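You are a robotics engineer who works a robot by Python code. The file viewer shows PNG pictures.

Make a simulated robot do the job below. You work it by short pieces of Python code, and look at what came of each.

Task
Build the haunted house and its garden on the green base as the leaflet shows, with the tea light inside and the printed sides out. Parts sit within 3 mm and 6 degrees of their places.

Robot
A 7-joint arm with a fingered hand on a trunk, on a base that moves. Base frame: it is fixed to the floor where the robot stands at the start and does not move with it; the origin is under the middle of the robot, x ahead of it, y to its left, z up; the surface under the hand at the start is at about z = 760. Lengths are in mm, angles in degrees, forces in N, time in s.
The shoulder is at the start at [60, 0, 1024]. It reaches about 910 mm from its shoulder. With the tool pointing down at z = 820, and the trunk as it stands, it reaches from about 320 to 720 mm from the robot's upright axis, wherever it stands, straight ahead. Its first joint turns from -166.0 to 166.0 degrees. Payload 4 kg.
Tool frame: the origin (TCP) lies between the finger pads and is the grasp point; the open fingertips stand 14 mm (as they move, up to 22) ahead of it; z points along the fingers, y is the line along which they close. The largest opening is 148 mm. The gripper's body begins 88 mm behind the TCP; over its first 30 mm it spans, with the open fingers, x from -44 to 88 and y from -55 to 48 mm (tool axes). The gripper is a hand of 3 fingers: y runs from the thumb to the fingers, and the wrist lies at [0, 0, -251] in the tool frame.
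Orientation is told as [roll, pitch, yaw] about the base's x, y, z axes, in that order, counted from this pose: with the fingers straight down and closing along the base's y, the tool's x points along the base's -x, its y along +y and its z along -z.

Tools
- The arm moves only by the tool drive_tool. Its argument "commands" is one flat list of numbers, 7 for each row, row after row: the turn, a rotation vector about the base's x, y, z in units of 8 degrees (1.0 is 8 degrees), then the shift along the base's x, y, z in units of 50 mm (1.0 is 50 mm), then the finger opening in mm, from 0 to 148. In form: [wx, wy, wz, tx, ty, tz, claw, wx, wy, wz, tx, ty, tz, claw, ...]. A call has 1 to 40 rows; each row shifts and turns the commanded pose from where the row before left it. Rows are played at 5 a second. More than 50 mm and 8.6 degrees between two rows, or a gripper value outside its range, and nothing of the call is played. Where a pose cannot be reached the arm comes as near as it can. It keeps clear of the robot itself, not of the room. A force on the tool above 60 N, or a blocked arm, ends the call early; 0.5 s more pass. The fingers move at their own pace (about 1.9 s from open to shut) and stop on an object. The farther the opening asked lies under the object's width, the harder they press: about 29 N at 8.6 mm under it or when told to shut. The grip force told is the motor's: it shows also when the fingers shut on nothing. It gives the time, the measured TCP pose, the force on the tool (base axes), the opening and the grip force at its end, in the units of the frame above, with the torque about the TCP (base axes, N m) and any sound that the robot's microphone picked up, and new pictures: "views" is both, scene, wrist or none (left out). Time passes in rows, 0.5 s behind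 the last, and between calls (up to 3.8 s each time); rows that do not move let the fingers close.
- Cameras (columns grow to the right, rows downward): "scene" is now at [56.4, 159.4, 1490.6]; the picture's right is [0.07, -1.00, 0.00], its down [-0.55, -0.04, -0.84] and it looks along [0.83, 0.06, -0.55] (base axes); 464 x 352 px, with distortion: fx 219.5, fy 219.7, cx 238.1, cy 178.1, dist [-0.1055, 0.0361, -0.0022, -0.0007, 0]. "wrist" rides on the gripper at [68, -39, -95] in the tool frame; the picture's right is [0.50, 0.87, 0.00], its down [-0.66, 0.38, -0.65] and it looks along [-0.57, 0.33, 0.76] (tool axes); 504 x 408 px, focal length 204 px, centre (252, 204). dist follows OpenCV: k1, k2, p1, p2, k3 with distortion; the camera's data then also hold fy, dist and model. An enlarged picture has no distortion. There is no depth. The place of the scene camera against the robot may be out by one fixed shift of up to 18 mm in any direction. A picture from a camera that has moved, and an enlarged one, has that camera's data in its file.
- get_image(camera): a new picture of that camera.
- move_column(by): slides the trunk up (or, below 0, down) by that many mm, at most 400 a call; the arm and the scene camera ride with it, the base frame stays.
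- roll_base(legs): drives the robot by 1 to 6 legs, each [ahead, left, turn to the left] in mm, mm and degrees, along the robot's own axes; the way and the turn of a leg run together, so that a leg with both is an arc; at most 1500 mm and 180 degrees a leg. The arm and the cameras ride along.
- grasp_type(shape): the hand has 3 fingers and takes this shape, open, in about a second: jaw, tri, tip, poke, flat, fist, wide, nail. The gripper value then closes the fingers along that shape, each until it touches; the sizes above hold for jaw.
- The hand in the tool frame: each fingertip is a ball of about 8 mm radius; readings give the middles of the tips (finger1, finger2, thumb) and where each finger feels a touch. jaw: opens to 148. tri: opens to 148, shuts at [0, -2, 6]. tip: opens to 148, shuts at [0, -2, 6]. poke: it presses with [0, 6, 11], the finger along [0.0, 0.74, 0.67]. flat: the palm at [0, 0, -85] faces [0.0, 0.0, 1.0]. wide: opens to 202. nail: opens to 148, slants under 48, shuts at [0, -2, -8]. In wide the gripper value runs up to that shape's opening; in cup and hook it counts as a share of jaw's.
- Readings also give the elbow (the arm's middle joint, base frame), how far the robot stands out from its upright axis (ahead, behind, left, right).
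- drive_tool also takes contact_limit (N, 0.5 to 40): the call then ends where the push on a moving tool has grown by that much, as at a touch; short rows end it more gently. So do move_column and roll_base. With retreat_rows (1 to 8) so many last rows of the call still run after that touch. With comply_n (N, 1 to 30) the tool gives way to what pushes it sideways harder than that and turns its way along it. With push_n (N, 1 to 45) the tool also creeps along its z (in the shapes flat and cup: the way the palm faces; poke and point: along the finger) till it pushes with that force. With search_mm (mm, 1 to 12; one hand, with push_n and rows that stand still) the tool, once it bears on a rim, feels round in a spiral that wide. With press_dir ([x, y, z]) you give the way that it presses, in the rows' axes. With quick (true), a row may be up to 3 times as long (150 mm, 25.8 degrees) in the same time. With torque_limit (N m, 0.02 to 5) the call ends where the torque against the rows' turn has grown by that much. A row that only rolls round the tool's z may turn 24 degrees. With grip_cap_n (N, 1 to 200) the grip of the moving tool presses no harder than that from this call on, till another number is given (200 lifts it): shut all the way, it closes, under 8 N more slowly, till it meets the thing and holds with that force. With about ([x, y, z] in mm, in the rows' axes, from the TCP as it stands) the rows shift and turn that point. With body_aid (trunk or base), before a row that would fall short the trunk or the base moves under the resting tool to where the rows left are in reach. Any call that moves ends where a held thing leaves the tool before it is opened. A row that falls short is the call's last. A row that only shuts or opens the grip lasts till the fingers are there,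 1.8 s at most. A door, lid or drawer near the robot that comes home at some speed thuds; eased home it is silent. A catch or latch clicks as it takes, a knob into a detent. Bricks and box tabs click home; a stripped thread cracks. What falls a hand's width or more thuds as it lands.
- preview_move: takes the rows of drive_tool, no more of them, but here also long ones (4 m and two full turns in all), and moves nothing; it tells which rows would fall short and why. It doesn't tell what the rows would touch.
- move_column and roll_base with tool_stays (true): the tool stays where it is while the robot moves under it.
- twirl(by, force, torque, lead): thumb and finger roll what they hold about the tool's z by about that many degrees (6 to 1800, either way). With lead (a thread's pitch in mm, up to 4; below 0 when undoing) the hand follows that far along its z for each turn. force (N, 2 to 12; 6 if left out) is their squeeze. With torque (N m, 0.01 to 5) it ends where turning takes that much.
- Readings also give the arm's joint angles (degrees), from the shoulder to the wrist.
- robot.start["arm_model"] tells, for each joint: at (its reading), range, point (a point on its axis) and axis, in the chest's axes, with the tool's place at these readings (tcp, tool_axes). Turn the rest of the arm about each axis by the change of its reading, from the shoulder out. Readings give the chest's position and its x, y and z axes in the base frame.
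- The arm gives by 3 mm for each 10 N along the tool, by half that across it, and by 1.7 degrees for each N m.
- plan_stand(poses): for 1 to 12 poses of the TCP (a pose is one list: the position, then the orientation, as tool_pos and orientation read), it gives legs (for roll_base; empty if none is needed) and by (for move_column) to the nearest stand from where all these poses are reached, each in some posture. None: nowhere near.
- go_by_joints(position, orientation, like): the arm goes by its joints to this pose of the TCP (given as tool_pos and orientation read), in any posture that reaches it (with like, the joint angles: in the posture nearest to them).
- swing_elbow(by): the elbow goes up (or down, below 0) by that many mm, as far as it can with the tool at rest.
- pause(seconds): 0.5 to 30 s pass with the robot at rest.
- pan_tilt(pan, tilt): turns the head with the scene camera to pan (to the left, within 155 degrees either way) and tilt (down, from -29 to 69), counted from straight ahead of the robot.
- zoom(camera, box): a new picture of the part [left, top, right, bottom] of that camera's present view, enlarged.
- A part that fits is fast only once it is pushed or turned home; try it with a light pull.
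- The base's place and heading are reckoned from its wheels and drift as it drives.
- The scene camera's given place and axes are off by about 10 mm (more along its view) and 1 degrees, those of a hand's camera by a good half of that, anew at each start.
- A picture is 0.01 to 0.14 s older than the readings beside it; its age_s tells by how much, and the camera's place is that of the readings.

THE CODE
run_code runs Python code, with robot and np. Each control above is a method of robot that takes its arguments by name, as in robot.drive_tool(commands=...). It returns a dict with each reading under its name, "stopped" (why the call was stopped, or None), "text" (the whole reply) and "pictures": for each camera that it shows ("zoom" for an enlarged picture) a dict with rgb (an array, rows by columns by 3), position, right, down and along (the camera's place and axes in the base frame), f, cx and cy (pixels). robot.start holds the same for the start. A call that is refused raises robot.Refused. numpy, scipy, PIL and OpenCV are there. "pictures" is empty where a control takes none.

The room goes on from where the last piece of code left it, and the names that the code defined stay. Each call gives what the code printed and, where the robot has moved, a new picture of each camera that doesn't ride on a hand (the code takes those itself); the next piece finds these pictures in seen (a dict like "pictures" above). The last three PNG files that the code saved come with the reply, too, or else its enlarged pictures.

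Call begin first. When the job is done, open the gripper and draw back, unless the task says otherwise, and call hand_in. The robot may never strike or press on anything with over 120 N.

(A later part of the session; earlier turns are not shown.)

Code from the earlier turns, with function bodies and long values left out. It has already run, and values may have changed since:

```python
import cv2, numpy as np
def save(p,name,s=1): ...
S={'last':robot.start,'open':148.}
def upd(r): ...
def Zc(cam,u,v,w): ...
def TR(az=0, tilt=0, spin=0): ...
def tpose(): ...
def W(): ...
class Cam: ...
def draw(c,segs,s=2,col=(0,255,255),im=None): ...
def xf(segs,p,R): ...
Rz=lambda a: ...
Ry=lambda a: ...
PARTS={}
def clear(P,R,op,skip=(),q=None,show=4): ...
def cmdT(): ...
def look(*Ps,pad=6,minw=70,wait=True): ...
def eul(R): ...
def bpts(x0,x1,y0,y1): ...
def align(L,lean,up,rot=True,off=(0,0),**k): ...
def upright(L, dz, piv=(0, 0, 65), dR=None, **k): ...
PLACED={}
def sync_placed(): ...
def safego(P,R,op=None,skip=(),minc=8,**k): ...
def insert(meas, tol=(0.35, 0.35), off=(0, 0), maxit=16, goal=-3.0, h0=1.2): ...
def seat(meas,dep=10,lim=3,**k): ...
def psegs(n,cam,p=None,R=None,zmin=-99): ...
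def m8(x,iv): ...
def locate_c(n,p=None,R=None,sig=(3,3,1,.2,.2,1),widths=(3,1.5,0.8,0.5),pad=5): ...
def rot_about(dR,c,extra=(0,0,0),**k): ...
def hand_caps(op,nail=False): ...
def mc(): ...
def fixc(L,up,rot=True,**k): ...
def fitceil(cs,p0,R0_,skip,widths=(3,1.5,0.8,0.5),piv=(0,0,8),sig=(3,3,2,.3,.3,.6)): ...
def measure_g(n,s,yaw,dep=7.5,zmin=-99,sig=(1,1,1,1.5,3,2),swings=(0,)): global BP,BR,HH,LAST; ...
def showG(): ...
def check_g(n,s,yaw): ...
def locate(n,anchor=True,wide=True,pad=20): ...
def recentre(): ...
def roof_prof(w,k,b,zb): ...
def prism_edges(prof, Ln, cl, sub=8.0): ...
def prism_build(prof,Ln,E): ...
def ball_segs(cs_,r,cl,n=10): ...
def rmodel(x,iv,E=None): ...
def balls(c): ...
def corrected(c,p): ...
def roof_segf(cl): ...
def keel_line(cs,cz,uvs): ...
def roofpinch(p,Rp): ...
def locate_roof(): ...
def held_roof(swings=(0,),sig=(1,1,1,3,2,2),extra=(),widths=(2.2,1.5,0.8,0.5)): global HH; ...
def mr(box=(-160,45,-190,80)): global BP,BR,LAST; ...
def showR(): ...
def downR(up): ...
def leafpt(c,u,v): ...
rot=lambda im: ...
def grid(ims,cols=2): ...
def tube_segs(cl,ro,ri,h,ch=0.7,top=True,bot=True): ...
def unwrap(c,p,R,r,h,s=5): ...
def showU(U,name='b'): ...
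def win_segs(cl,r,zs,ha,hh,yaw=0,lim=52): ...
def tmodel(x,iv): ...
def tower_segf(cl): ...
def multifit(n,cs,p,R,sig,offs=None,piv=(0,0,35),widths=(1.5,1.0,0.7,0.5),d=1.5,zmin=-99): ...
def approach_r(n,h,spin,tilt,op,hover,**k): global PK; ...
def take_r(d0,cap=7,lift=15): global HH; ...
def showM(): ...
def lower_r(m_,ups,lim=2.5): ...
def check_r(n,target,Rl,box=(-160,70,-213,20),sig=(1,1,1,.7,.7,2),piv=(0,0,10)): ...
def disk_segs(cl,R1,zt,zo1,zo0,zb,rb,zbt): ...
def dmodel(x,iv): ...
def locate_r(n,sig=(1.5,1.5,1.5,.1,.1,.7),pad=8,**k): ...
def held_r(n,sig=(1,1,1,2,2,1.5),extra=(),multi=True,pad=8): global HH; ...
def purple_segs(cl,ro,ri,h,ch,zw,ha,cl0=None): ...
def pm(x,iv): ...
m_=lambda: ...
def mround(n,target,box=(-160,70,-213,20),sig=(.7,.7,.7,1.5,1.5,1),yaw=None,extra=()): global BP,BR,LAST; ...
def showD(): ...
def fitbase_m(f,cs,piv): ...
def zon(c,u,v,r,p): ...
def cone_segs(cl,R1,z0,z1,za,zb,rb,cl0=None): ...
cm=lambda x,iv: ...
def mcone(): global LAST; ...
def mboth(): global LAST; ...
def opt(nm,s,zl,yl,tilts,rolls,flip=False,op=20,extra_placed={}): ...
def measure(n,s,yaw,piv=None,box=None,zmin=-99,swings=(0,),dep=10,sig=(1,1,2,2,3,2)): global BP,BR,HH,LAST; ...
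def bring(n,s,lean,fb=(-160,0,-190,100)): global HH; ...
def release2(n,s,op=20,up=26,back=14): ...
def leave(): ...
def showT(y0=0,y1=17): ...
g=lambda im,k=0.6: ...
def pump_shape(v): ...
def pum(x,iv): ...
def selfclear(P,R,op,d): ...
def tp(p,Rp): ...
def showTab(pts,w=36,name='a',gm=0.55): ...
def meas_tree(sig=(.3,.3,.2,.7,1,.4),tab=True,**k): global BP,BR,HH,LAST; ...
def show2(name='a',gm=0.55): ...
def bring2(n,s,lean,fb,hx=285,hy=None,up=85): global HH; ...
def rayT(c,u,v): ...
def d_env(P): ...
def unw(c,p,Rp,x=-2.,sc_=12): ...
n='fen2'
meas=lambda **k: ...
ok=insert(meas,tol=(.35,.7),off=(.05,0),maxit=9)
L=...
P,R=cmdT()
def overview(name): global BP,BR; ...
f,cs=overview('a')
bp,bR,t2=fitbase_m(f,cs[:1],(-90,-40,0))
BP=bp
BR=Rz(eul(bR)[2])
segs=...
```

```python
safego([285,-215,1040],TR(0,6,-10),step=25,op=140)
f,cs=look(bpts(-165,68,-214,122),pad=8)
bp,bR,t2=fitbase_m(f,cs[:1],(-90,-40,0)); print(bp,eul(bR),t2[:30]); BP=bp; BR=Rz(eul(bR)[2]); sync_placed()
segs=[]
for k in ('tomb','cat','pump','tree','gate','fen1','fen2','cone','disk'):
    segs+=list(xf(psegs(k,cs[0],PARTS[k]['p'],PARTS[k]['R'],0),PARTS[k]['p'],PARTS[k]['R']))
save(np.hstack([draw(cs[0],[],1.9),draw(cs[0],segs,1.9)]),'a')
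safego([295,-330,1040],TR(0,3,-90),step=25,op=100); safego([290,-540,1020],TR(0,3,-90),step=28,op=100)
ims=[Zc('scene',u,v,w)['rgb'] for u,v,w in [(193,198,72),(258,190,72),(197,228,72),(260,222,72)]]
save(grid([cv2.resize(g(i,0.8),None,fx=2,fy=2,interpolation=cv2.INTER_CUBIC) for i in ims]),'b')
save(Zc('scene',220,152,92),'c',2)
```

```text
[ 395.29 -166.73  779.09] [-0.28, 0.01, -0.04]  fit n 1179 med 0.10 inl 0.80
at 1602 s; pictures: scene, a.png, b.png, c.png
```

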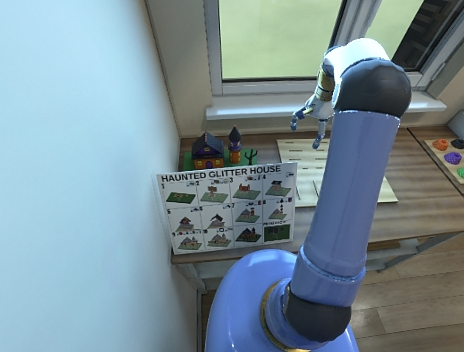

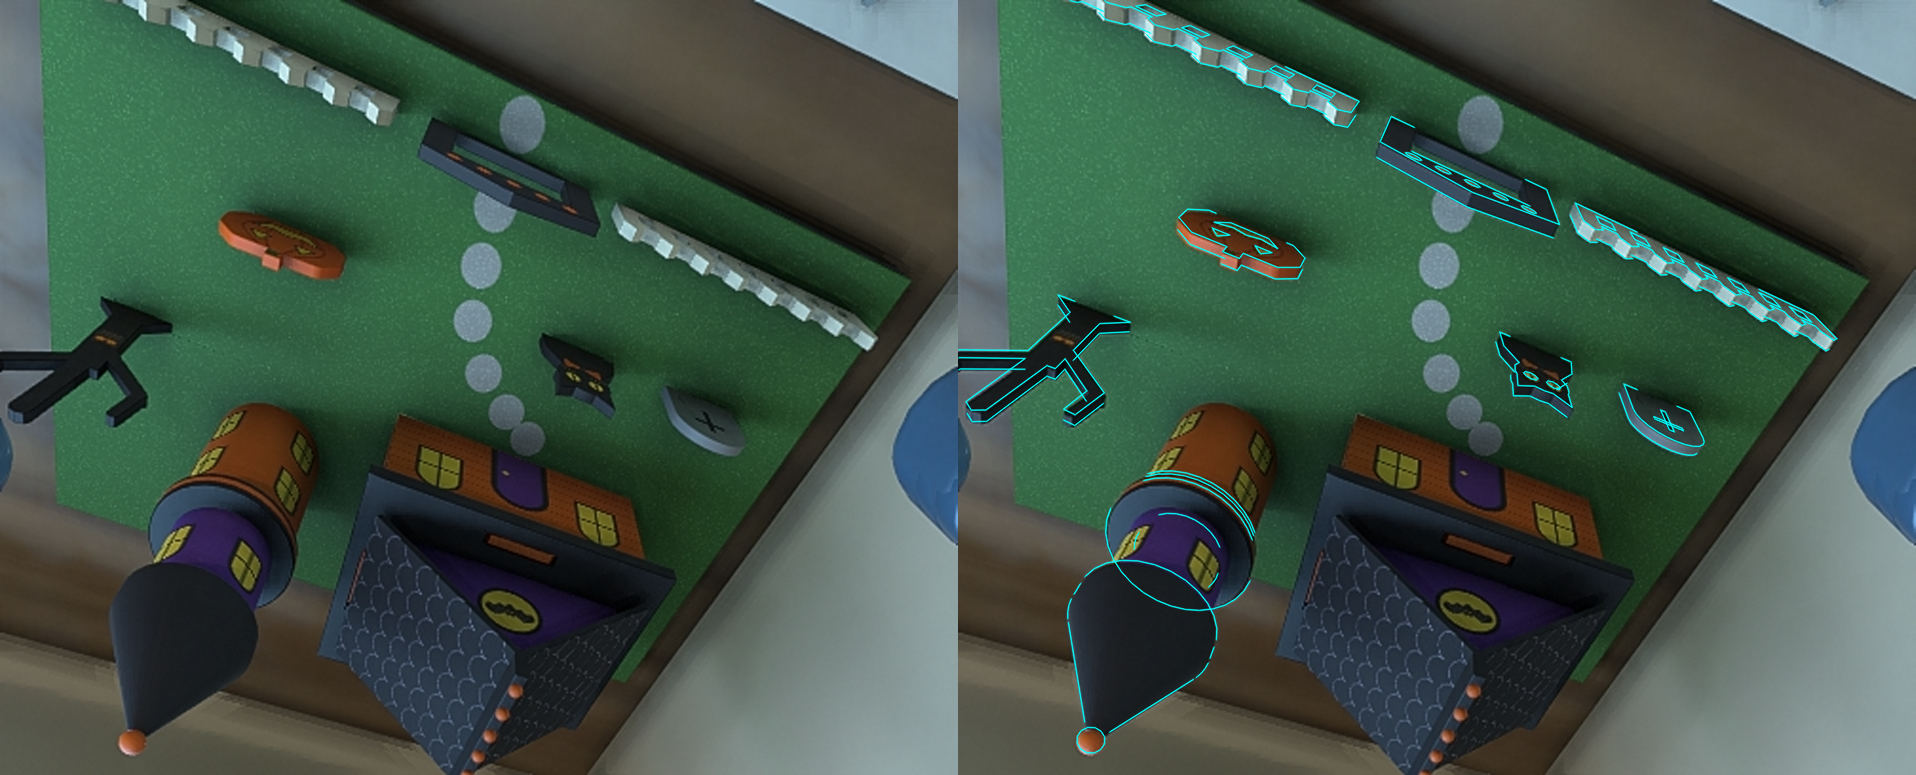

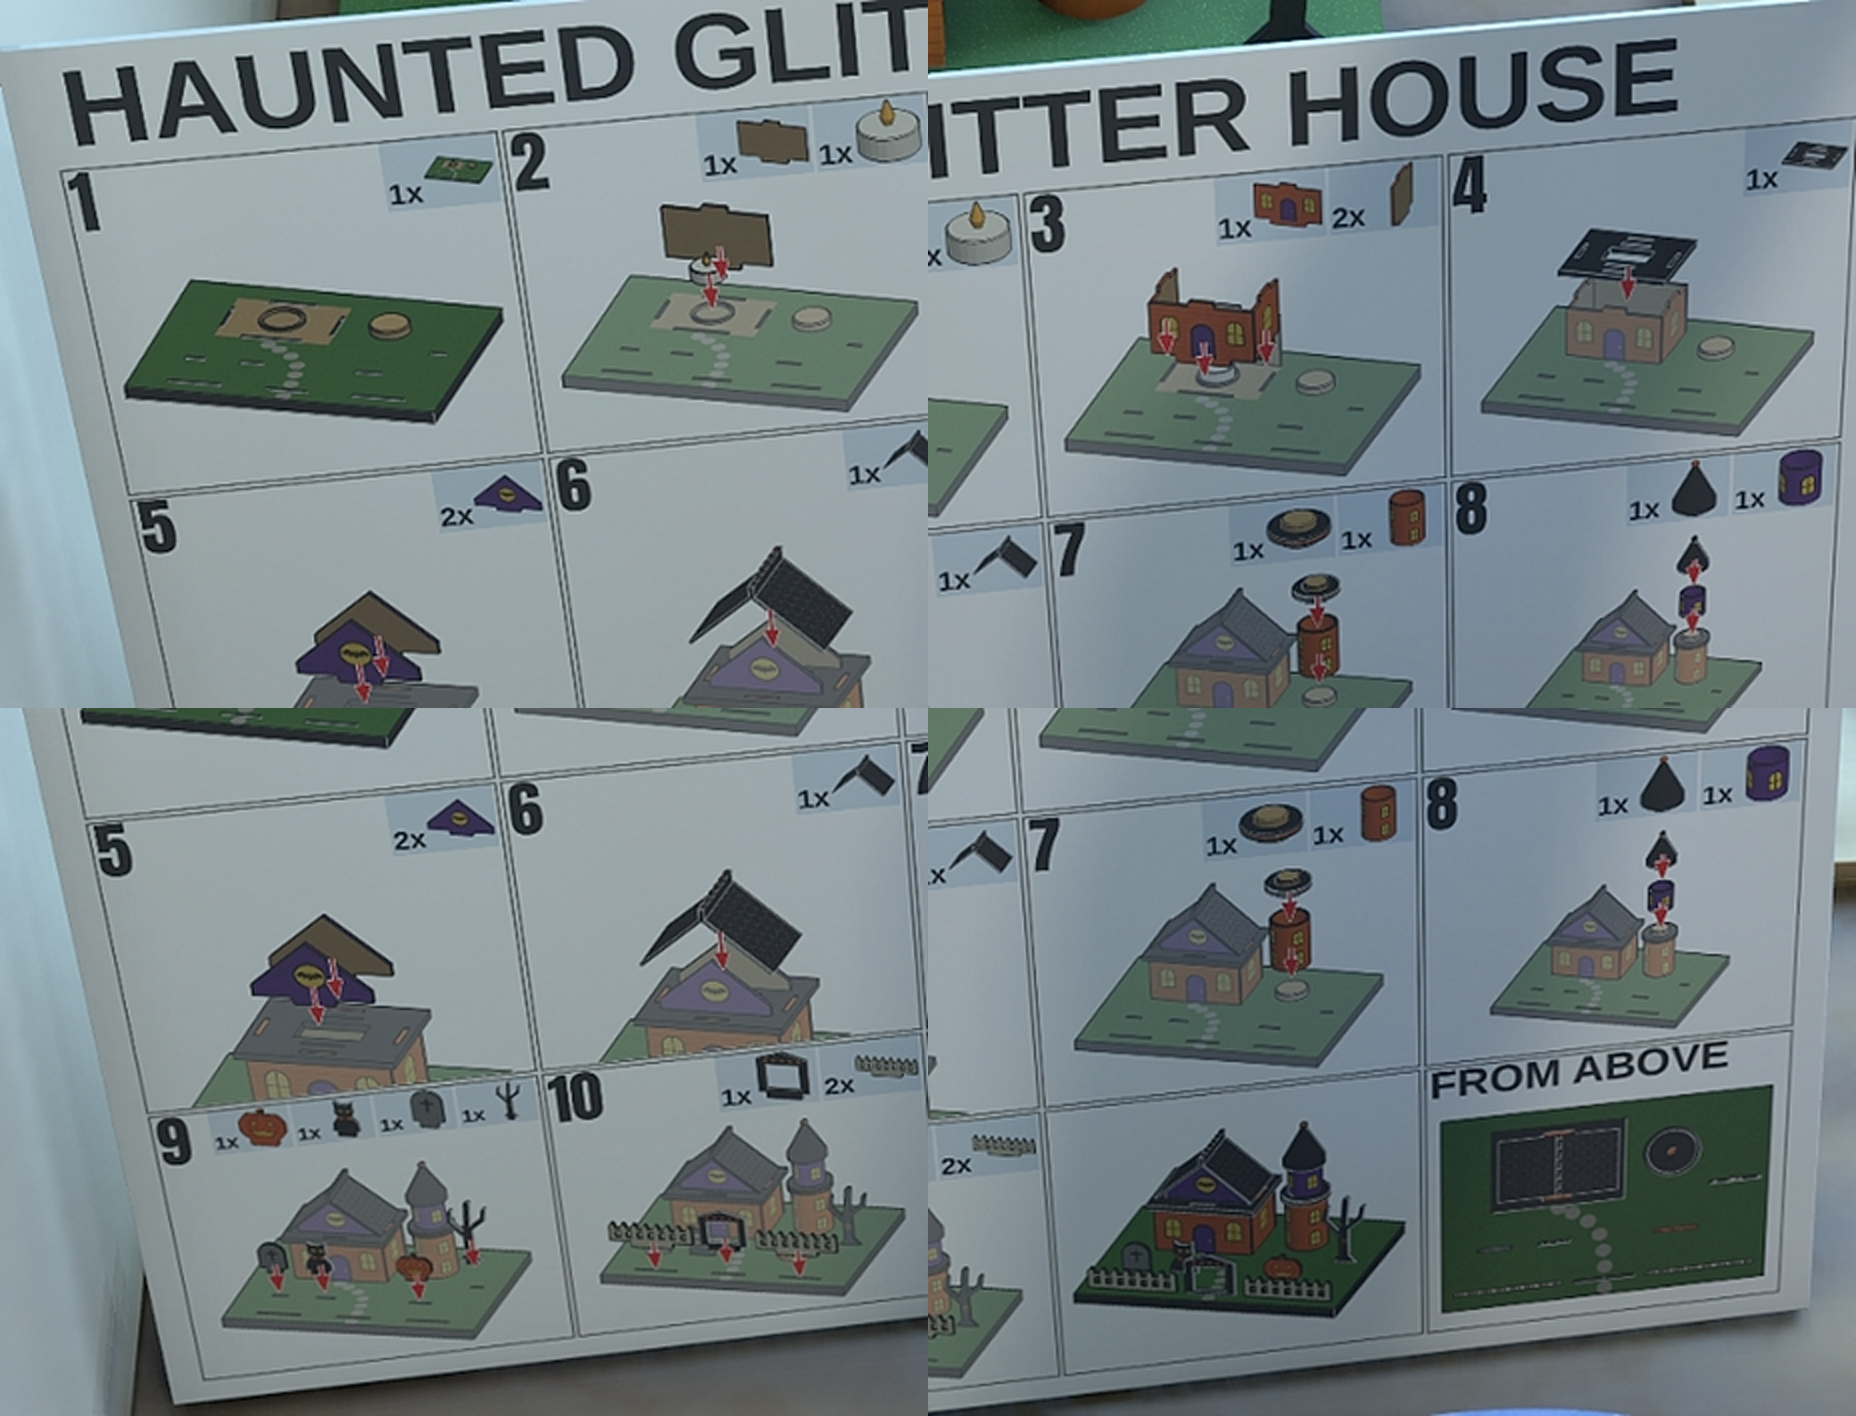

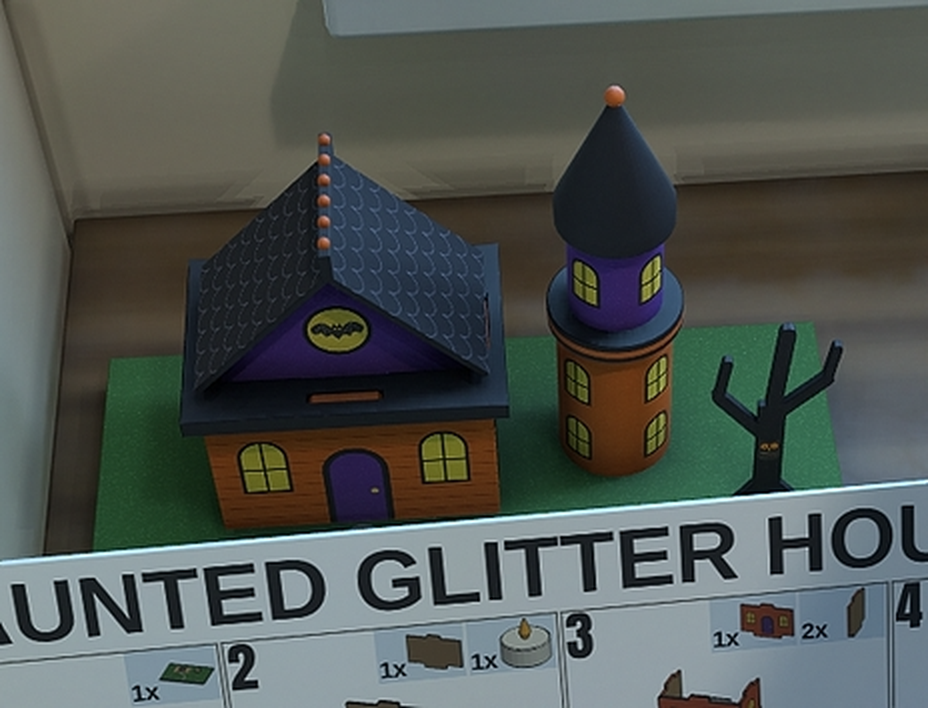

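```python
safego([270,-590,1040],TR(0,3,-90),step=25,op=148); upd(robot.pause(seconds=3))
print(S['last']['opening'],clear(*tpose(),148,[],np.array(S['last']['joint angles'])))
save(Zc('scene',220,160,130),'a',2)
```

```text
147.9 [(124.0, 'leaflet', 11), (213.9, 'tree', 3), (233.7, 'sill', 3), (244.9, 'rail1', 0)]
at 1607 s; pictures: scene, a.png
```

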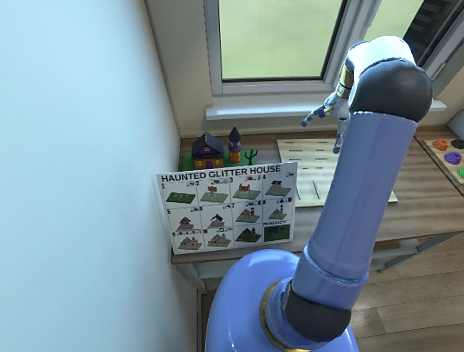

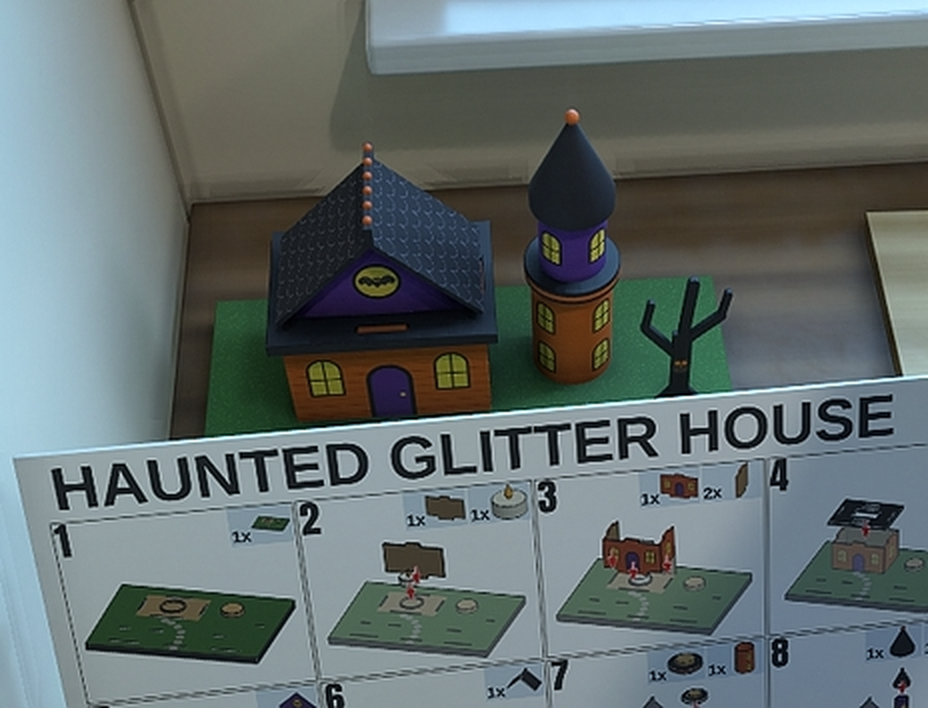

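Request:
hand_in()

```text
Handed in.
```

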